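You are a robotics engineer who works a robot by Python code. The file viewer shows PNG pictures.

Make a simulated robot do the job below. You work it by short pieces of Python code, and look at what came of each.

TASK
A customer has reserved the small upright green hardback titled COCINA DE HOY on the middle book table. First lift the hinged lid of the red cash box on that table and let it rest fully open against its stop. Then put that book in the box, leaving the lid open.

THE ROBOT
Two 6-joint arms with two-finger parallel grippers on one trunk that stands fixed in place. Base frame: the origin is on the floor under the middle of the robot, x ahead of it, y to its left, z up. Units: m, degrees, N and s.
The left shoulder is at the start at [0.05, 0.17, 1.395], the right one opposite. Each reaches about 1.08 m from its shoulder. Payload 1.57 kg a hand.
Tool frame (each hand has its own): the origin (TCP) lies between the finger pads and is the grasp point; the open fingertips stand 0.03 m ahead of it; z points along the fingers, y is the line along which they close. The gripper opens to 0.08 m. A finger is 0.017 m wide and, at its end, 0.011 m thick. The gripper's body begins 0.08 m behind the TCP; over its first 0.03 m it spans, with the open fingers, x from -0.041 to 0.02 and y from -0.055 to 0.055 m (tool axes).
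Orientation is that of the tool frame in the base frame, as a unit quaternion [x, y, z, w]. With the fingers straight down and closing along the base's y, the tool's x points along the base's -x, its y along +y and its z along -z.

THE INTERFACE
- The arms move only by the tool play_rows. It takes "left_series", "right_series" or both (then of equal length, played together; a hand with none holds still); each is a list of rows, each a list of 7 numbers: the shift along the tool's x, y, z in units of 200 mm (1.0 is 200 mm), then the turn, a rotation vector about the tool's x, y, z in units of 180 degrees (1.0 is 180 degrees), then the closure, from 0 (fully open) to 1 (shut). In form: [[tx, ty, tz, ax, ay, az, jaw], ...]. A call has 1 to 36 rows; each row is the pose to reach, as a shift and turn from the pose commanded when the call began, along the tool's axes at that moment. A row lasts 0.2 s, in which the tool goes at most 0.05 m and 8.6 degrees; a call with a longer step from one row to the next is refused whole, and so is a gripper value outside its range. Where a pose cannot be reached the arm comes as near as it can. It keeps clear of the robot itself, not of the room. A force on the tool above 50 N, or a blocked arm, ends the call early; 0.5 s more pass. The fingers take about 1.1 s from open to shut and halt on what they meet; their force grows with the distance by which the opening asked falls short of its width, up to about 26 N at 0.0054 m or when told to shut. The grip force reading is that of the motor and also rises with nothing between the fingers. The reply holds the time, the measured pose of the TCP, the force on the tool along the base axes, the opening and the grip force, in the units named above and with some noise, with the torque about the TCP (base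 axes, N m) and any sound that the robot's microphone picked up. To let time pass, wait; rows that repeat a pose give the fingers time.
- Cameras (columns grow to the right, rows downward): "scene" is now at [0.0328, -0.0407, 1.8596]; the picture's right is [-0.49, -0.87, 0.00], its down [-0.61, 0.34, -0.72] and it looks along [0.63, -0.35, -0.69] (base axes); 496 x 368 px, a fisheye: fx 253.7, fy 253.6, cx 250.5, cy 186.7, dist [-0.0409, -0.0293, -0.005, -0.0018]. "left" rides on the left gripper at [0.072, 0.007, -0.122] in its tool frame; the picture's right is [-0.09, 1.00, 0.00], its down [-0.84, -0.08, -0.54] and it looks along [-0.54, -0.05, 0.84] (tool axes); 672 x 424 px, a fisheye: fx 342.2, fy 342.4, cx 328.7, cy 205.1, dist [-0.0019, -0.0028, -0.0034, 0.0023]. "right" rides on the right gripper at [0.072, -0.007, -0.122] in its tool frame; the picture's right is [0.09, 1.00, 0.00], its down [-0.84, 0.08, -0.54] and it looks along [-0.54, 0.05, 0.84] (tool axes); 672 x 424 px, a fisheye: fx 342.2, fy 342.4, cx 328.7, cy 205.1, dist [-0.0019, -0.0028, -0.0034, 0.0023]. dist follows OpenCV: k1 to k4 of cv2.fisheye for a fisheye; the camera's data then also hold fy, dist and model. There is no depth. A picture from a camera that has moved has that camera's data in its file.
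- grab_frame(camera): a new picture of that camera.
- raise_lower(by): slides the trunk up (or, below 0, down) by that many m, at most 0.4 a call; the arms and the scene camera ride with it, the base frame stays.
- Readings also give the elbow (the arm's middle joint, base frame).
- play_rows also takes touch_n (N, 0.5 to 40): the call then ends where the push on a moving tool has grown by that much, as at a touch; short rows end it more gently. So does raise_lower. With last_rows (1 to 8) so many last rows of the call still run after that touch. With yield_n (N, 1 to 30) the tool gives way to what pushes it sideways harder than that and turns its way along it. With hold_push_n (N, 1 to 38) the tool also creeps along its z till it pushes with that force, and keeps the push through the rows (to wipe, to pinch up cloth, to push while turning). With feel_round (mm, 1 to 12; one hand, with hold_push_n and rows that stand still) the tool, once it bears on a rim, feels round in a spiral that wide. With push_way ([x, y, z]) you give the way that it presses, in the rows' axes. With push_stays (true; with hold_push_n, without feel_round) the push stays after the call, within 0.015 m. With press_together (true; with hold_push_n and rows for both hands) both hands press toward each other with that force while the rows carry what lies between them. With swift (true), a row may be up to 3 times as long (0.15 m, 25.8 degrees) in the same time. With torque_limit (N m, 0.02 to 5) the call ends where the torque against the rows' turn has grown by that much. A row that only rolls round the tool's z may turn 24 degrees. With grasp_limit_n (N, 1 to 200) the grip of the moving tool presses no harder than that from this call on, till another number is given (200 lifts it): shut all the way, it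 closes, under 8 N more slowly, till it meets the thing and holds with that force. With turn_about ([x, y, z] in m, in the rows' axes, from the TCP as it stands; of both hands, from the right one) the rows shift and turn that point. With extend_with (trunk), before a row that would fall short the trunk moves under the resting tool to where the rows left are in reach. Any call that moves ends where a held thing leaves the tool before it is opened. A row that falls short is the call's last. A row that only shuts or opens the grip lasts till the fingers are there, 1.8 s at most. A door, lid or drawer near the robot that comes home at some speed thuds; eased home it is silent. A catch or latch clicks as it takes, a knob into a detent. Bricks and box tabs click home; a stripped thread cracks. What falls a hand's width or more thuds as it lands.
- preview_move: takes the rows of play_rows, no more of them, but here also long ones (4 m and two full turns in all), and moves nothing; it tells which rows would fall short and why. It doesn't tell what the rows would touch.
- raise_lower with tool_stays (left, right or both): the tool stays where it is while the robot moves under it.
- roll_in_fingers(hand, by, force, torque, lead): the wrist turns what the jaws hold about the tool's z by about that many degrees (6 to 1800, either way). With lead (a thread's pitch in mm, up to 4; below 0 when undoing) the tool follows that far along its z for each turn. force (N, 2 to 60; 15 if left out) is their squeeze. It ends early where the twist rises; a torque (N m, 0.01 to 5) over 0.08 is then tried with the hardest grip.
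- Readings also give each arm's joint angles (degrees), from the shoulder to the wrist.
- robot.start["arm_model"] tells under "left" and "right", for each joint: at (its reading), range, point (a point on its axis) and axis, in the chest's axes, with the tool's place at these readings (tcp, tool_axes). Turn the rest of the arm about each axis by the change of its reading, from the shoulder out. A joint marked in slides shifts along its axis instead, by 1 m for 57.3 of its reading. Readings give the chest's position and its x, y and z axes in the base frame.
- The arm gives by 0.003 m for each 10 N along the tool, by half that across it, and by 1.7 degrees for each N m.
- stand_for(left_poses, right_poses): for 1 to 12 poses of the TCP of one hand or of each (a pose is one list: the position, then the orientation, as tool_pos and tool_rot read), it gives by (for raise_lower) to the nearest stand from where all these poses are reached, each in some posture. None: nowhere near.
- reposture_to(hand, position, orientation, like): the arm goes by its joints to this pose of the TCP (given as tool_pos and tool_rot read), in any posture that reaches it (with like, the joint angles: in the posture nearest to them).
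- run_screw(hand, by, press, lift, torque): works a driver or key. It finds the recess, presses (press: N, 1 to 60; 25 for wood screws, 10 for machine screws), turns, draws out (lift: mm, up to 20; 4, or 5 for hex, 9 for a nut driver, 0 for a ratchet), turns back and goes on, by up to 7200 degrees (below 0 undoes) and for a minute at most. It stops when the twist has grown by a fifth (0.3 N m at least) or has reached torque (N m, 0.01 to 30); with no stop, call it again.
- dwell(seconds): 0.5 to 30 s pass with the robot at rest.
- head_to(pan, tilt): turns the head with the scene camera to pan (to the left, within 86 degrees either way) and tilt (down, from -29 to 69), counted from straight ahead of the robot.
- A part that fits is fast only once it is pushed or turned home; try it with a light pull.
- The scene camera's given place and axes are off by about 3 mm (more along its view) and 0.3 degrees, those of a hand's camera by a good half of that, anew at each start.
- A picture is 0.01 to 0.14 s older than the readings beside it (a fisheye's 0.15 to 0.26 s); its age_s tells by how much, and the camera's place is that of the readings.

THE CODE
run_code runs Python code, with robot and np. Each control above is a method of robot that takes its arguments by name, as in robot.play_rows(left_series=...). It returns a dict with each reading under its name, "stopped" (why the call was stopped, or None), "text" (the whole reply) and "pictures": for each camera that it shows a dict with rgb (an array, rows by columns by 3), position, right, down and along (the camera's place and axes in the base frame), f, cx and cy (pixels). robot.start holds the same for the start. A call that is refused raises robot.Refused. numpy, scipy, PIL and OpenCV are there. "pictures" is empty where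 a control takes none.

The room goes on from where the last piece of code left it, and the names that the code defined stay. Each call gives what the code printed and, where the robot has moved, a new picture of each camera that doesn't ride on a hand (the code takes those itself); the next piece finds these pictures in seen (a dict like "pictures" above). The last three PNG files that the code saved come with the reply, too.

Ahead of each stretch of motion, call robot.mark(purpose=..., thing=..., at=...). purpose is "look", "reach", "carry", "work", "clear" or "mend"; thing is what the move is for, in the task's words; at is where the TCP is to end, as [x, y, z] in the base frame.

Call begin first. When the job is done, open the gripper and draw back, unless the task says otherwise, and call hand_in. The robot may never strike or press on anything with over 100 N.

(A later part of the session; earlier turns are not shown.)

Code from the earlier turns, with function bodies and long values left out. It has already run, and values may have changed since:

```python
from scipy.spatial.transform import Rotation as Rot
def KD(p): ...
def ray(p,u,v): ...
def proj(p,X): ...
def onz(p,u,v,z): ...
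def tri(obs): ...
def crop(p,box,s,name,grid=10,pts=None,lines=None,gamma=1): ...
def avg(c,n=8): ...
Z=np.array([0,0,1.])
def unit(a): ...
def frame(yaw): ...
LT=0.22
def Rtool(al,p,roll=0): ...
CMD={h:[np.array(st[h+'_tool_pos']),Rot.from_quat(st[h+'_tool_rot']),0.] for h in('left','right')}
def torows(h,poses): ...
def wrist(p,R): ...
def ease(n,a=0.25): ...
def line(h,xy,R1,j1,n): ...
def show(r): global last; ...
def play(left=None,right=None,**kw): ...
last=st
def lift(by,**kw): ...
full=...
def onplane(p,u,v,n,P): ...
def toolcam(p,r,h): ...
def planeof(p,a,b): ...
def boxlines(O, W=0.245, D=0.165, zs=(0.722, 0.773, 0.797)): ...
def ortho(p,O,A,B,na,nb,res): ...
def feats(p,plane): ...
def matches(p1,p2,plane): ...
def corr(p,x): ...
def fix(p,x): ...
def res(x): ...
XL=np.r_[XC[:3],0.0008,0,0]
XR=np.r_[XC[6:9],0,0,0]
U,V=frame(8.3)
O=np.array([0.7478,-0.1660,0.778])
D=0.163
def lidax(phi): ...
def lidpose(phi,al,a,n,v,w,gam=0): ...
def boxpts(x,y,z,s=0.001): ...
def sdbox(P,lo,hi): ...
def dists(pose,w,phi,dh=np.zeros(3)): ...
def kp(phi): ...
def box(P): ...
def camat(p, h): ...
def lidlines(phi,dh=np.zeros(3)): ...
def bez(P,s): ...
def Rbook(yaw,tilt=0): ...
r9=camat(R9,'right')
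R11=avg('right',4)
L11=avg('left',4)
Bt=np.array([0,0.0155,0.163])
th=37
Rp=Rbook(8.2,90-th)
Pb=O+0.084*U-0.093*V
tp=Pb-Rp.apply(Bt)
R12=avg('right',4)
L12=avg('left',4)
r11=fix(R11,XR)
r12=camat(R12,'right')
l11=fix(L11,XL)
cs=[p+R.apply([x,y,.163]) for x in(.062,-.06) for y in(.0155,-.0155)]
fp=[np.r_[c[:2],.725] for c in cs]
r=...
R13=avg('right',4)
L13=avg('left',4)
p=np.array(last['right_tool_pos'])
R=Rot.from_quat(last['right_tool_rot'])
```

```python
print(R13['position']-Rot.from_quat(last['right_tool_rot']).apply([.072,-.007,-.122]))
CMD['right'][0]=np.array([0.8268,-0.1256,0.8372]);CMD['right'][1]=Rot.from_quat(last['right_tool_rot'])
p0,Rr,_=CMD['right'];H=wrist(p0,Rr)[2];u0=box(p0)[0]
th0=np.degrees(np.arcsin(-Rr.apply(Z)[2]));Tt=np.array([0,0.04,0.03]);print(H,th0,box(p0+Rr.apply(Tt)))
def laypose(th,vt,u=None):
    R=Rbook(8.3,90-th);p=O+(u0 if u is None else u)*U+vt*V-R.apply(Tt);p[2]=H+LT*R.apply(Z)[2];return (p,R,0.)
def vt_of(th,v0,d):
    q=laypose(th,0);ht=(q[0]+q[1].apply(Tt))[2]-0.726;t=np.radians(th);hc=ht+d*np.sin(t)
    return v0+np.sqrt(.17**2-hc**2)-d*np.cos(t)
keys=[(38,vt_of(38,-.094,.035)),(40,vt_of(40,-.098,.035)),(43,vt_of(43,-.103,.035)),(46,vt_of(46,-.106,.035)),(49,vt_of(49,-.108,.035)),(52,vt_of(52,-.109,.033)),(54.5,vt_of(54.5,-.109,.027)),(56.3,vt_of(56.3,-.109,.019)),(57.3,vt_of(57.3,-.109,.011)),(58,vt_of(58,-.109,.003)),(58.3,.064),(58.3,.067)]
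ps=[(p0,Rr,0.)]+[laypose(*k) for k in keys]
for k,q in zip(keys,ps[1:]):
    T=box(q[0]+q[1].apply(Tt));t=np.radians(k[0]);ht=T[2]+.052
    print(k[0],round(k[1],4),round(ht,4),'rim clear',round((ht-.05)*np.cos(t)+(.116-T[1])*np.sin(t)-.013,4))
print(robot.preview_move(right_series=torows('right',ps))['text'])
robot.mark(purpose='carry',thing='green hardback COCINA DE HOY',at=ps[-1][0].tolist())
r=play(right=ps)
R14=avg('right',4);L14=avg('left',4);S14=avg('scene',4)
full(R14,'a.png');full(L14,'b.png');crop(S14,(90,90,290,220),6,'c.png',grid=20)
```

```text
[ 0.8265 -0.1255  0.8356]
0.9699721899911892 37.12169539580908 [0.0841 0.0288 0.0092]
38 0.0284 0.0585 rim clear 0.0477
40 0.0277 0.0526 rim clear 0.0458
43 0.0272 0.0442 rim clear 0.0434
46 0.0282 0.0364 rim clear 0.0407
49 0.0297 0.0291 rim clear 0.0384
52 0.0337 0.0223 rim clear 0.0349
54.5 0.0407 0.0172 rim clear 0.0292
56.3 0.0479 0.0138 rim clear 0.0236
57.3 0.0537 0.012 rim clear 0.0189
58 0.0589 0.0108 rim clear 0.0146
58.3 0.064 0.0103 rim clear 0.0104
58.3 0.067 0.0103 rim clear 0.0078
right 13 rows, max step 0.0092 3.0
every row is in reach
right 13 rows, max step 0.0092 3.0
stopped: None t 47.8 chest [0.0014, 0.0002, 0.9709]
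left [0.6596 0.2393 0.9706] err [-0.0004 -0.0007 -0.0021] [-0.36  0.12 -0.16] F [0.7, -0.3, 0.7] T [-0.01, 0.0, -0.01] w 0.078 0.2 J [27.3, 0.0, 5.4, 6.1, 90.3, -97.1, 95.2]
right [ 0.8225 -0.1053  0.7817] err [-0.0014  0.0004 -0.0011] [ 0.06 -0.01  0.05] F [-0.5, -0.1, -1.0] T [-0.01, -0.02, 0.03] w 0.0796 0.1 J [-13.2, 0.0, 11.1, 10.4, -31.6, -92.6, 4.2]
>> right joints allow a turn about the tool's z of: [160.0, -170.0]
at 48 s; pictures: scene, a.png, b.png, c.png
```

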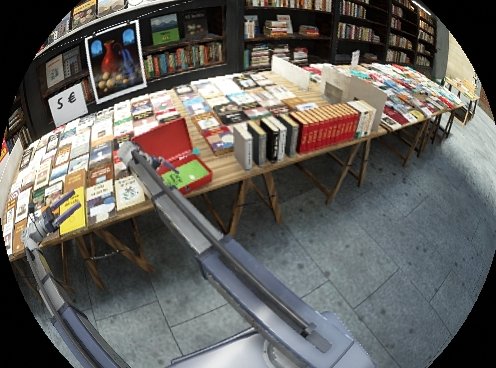

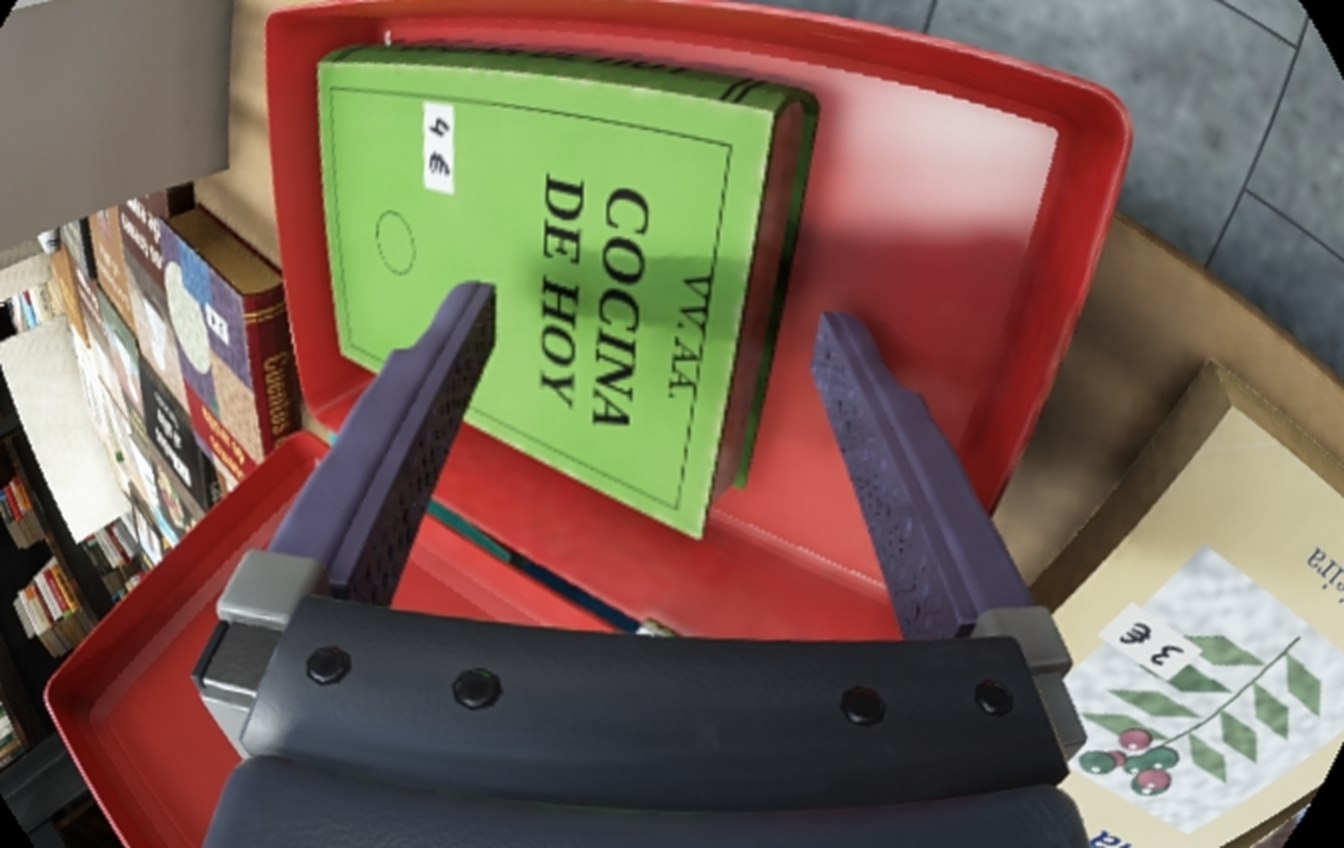

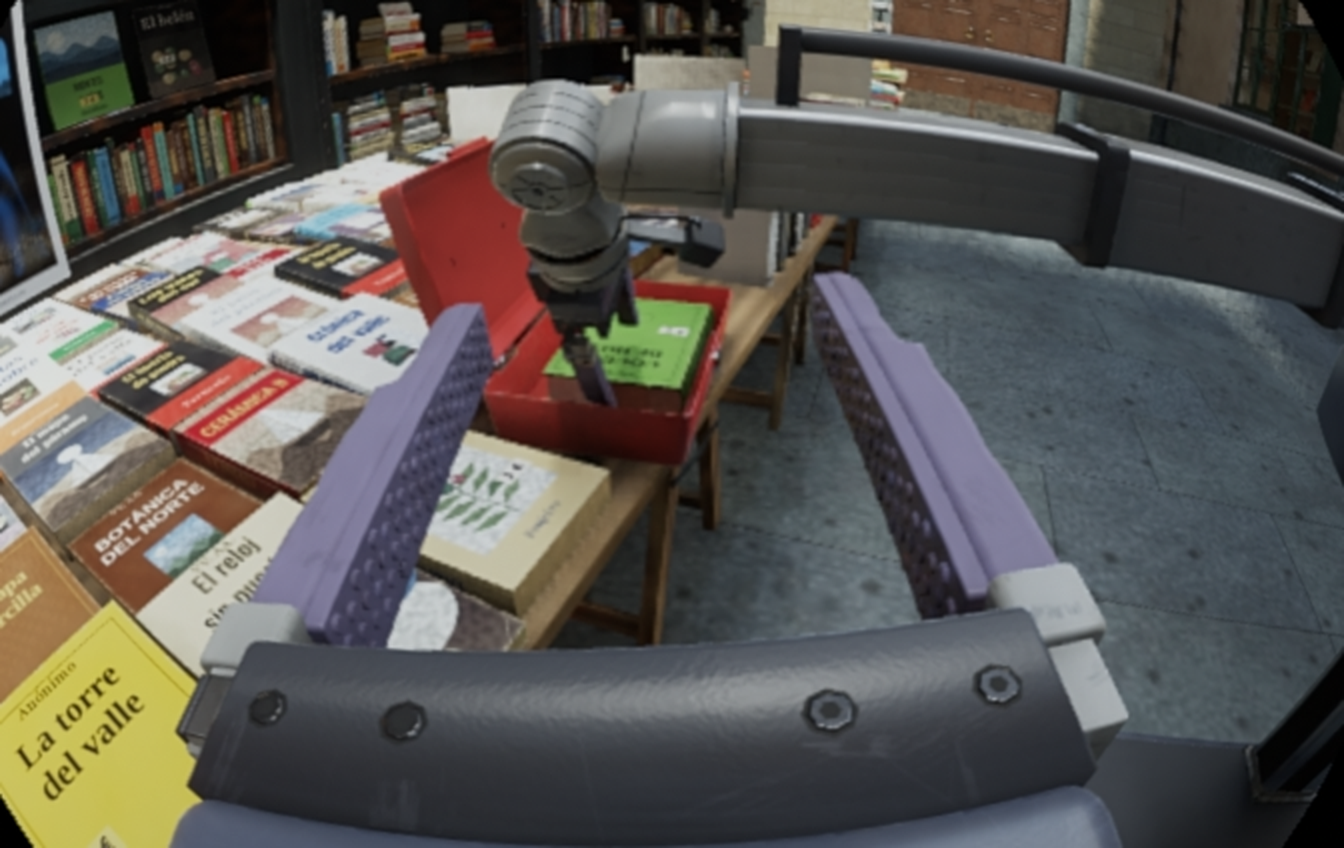

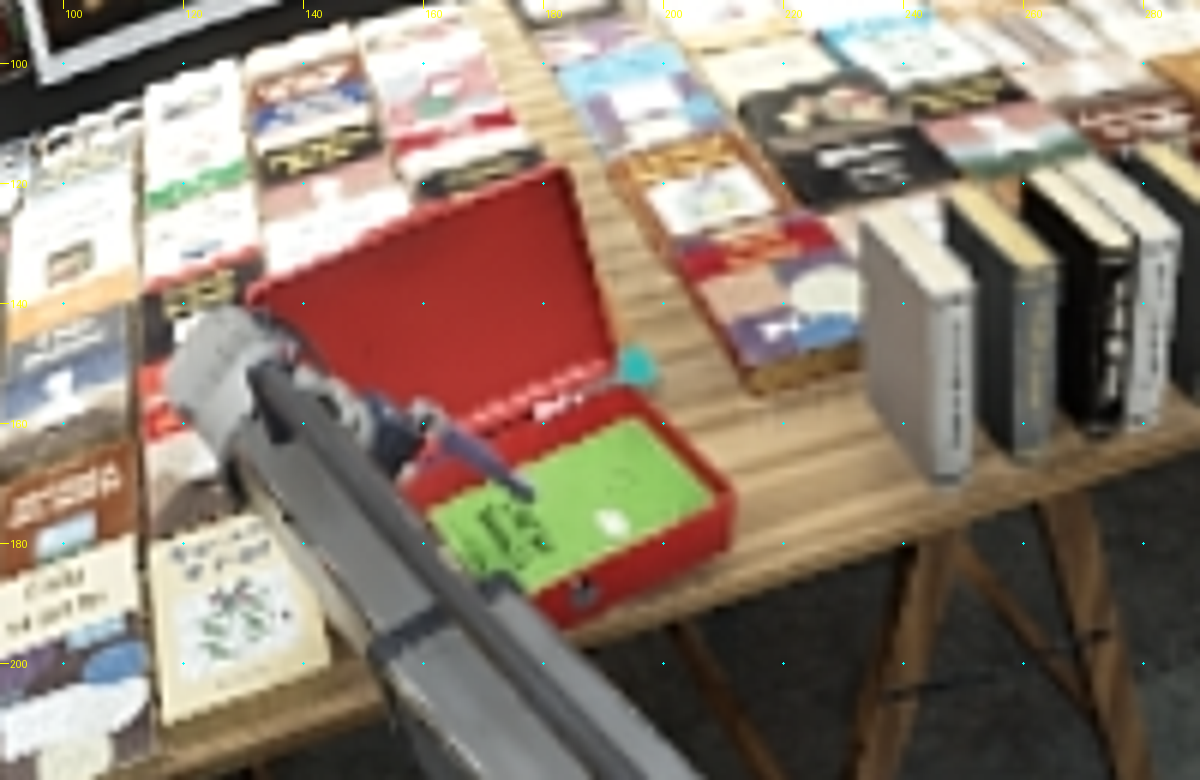

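```python
robot.mark(purpose='clear',thing='green hardback COCINA DE HOY',at=(CMD['right'][0]+0.25*Z).tolist())
r=lift(0.25)
R15=avg('right',4);L15=avg('left',4);S15=avg('scene',4)
full(R15,'a.png');crop(fix(L15,XL),(200,130,420,330),5,'b.png',lines=lidlines(105,np.array([.005,0,0]))+boxlines(O,D=D,zs=(0.775,)),grid=20,gamma=.8);full(S15,'c.png',3)
```

```text
stopped: None t 51.2 chest [0.0011, 0.001, 1.2208]
left [0.6603 0.2393 1.2196] err [ 0.0003 -0.0007 -0.0031] [-0.11  0.05 -0.06] F [-0.5, -0.1, 0.0] T [0.0, 0.04, -0.02] w 0.078 0.1 J [27.4, 0.0, 5.4, 6.1, 90.1, -97.2, 95.2]
right [ 0.8237 -0.1071  1.0333] err [-0.0002 -0.0014  0.0005] [-0.08 -0.02  0.05] F [-0.6, 0.3, 0.2] T [0.03, 0.02, 0.02] w 0.0796 0.0 J [-13.2, 0.0, 11.1, 10.4, -31.7, -92.5, 4.2]
at 51 s; pictures: scene, a.png, b.png, c.png
```

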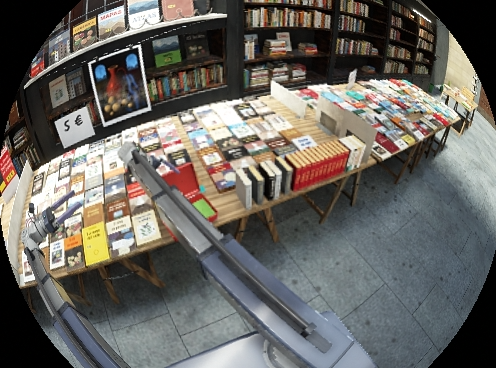

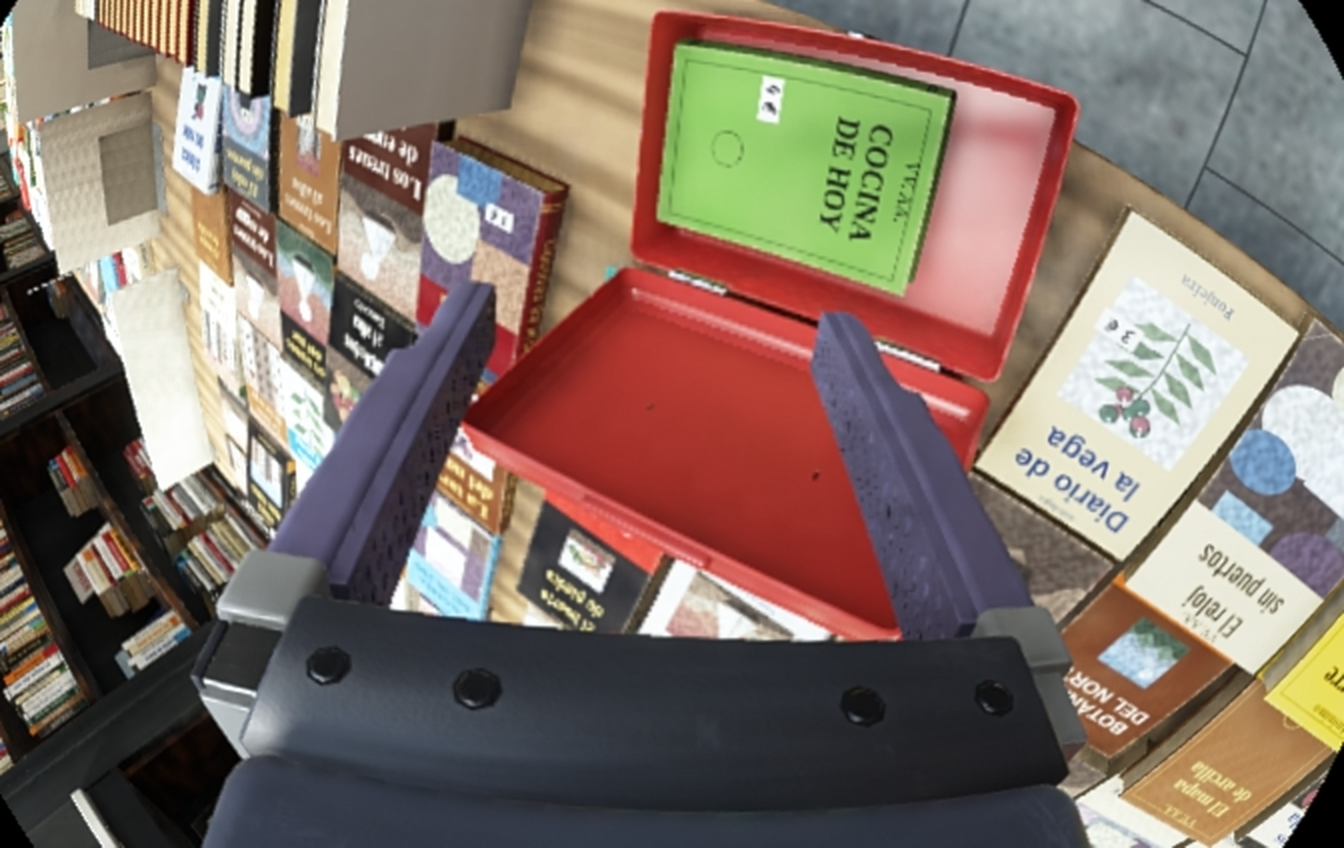

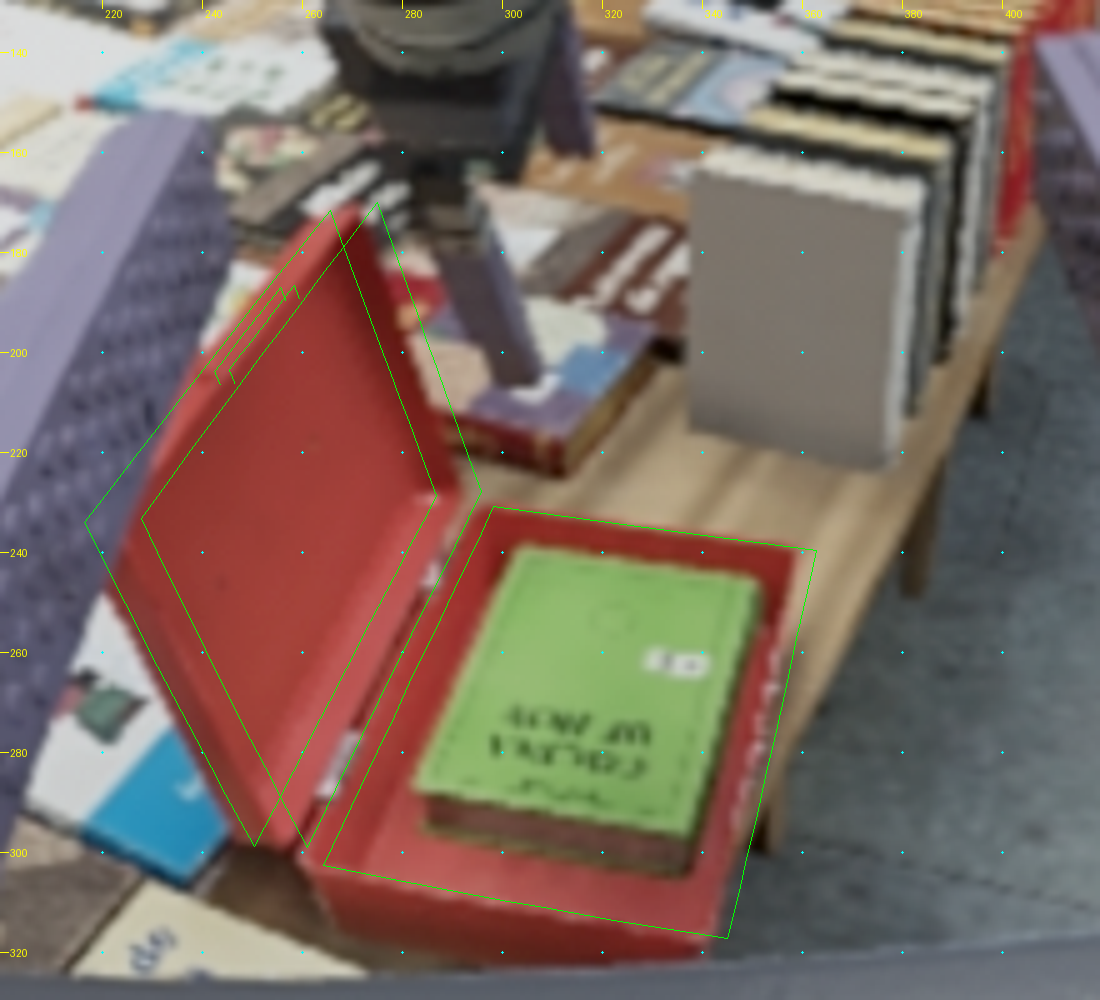

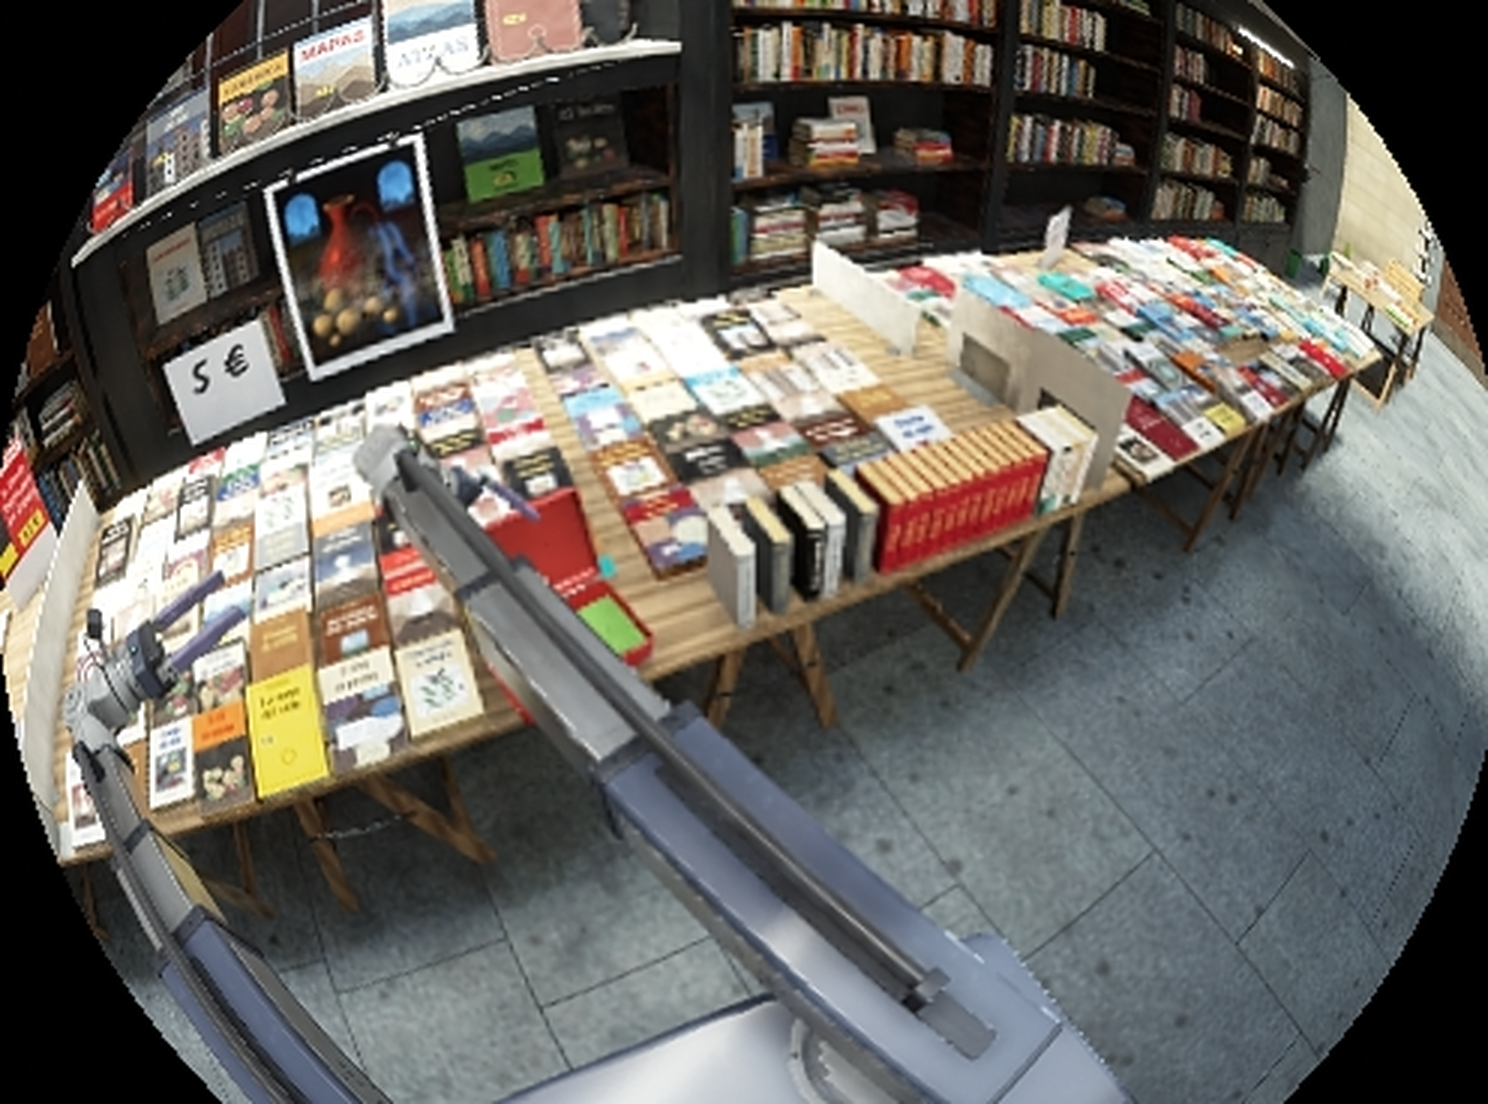

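Request:
hand_in()

```text
Handed in.
```

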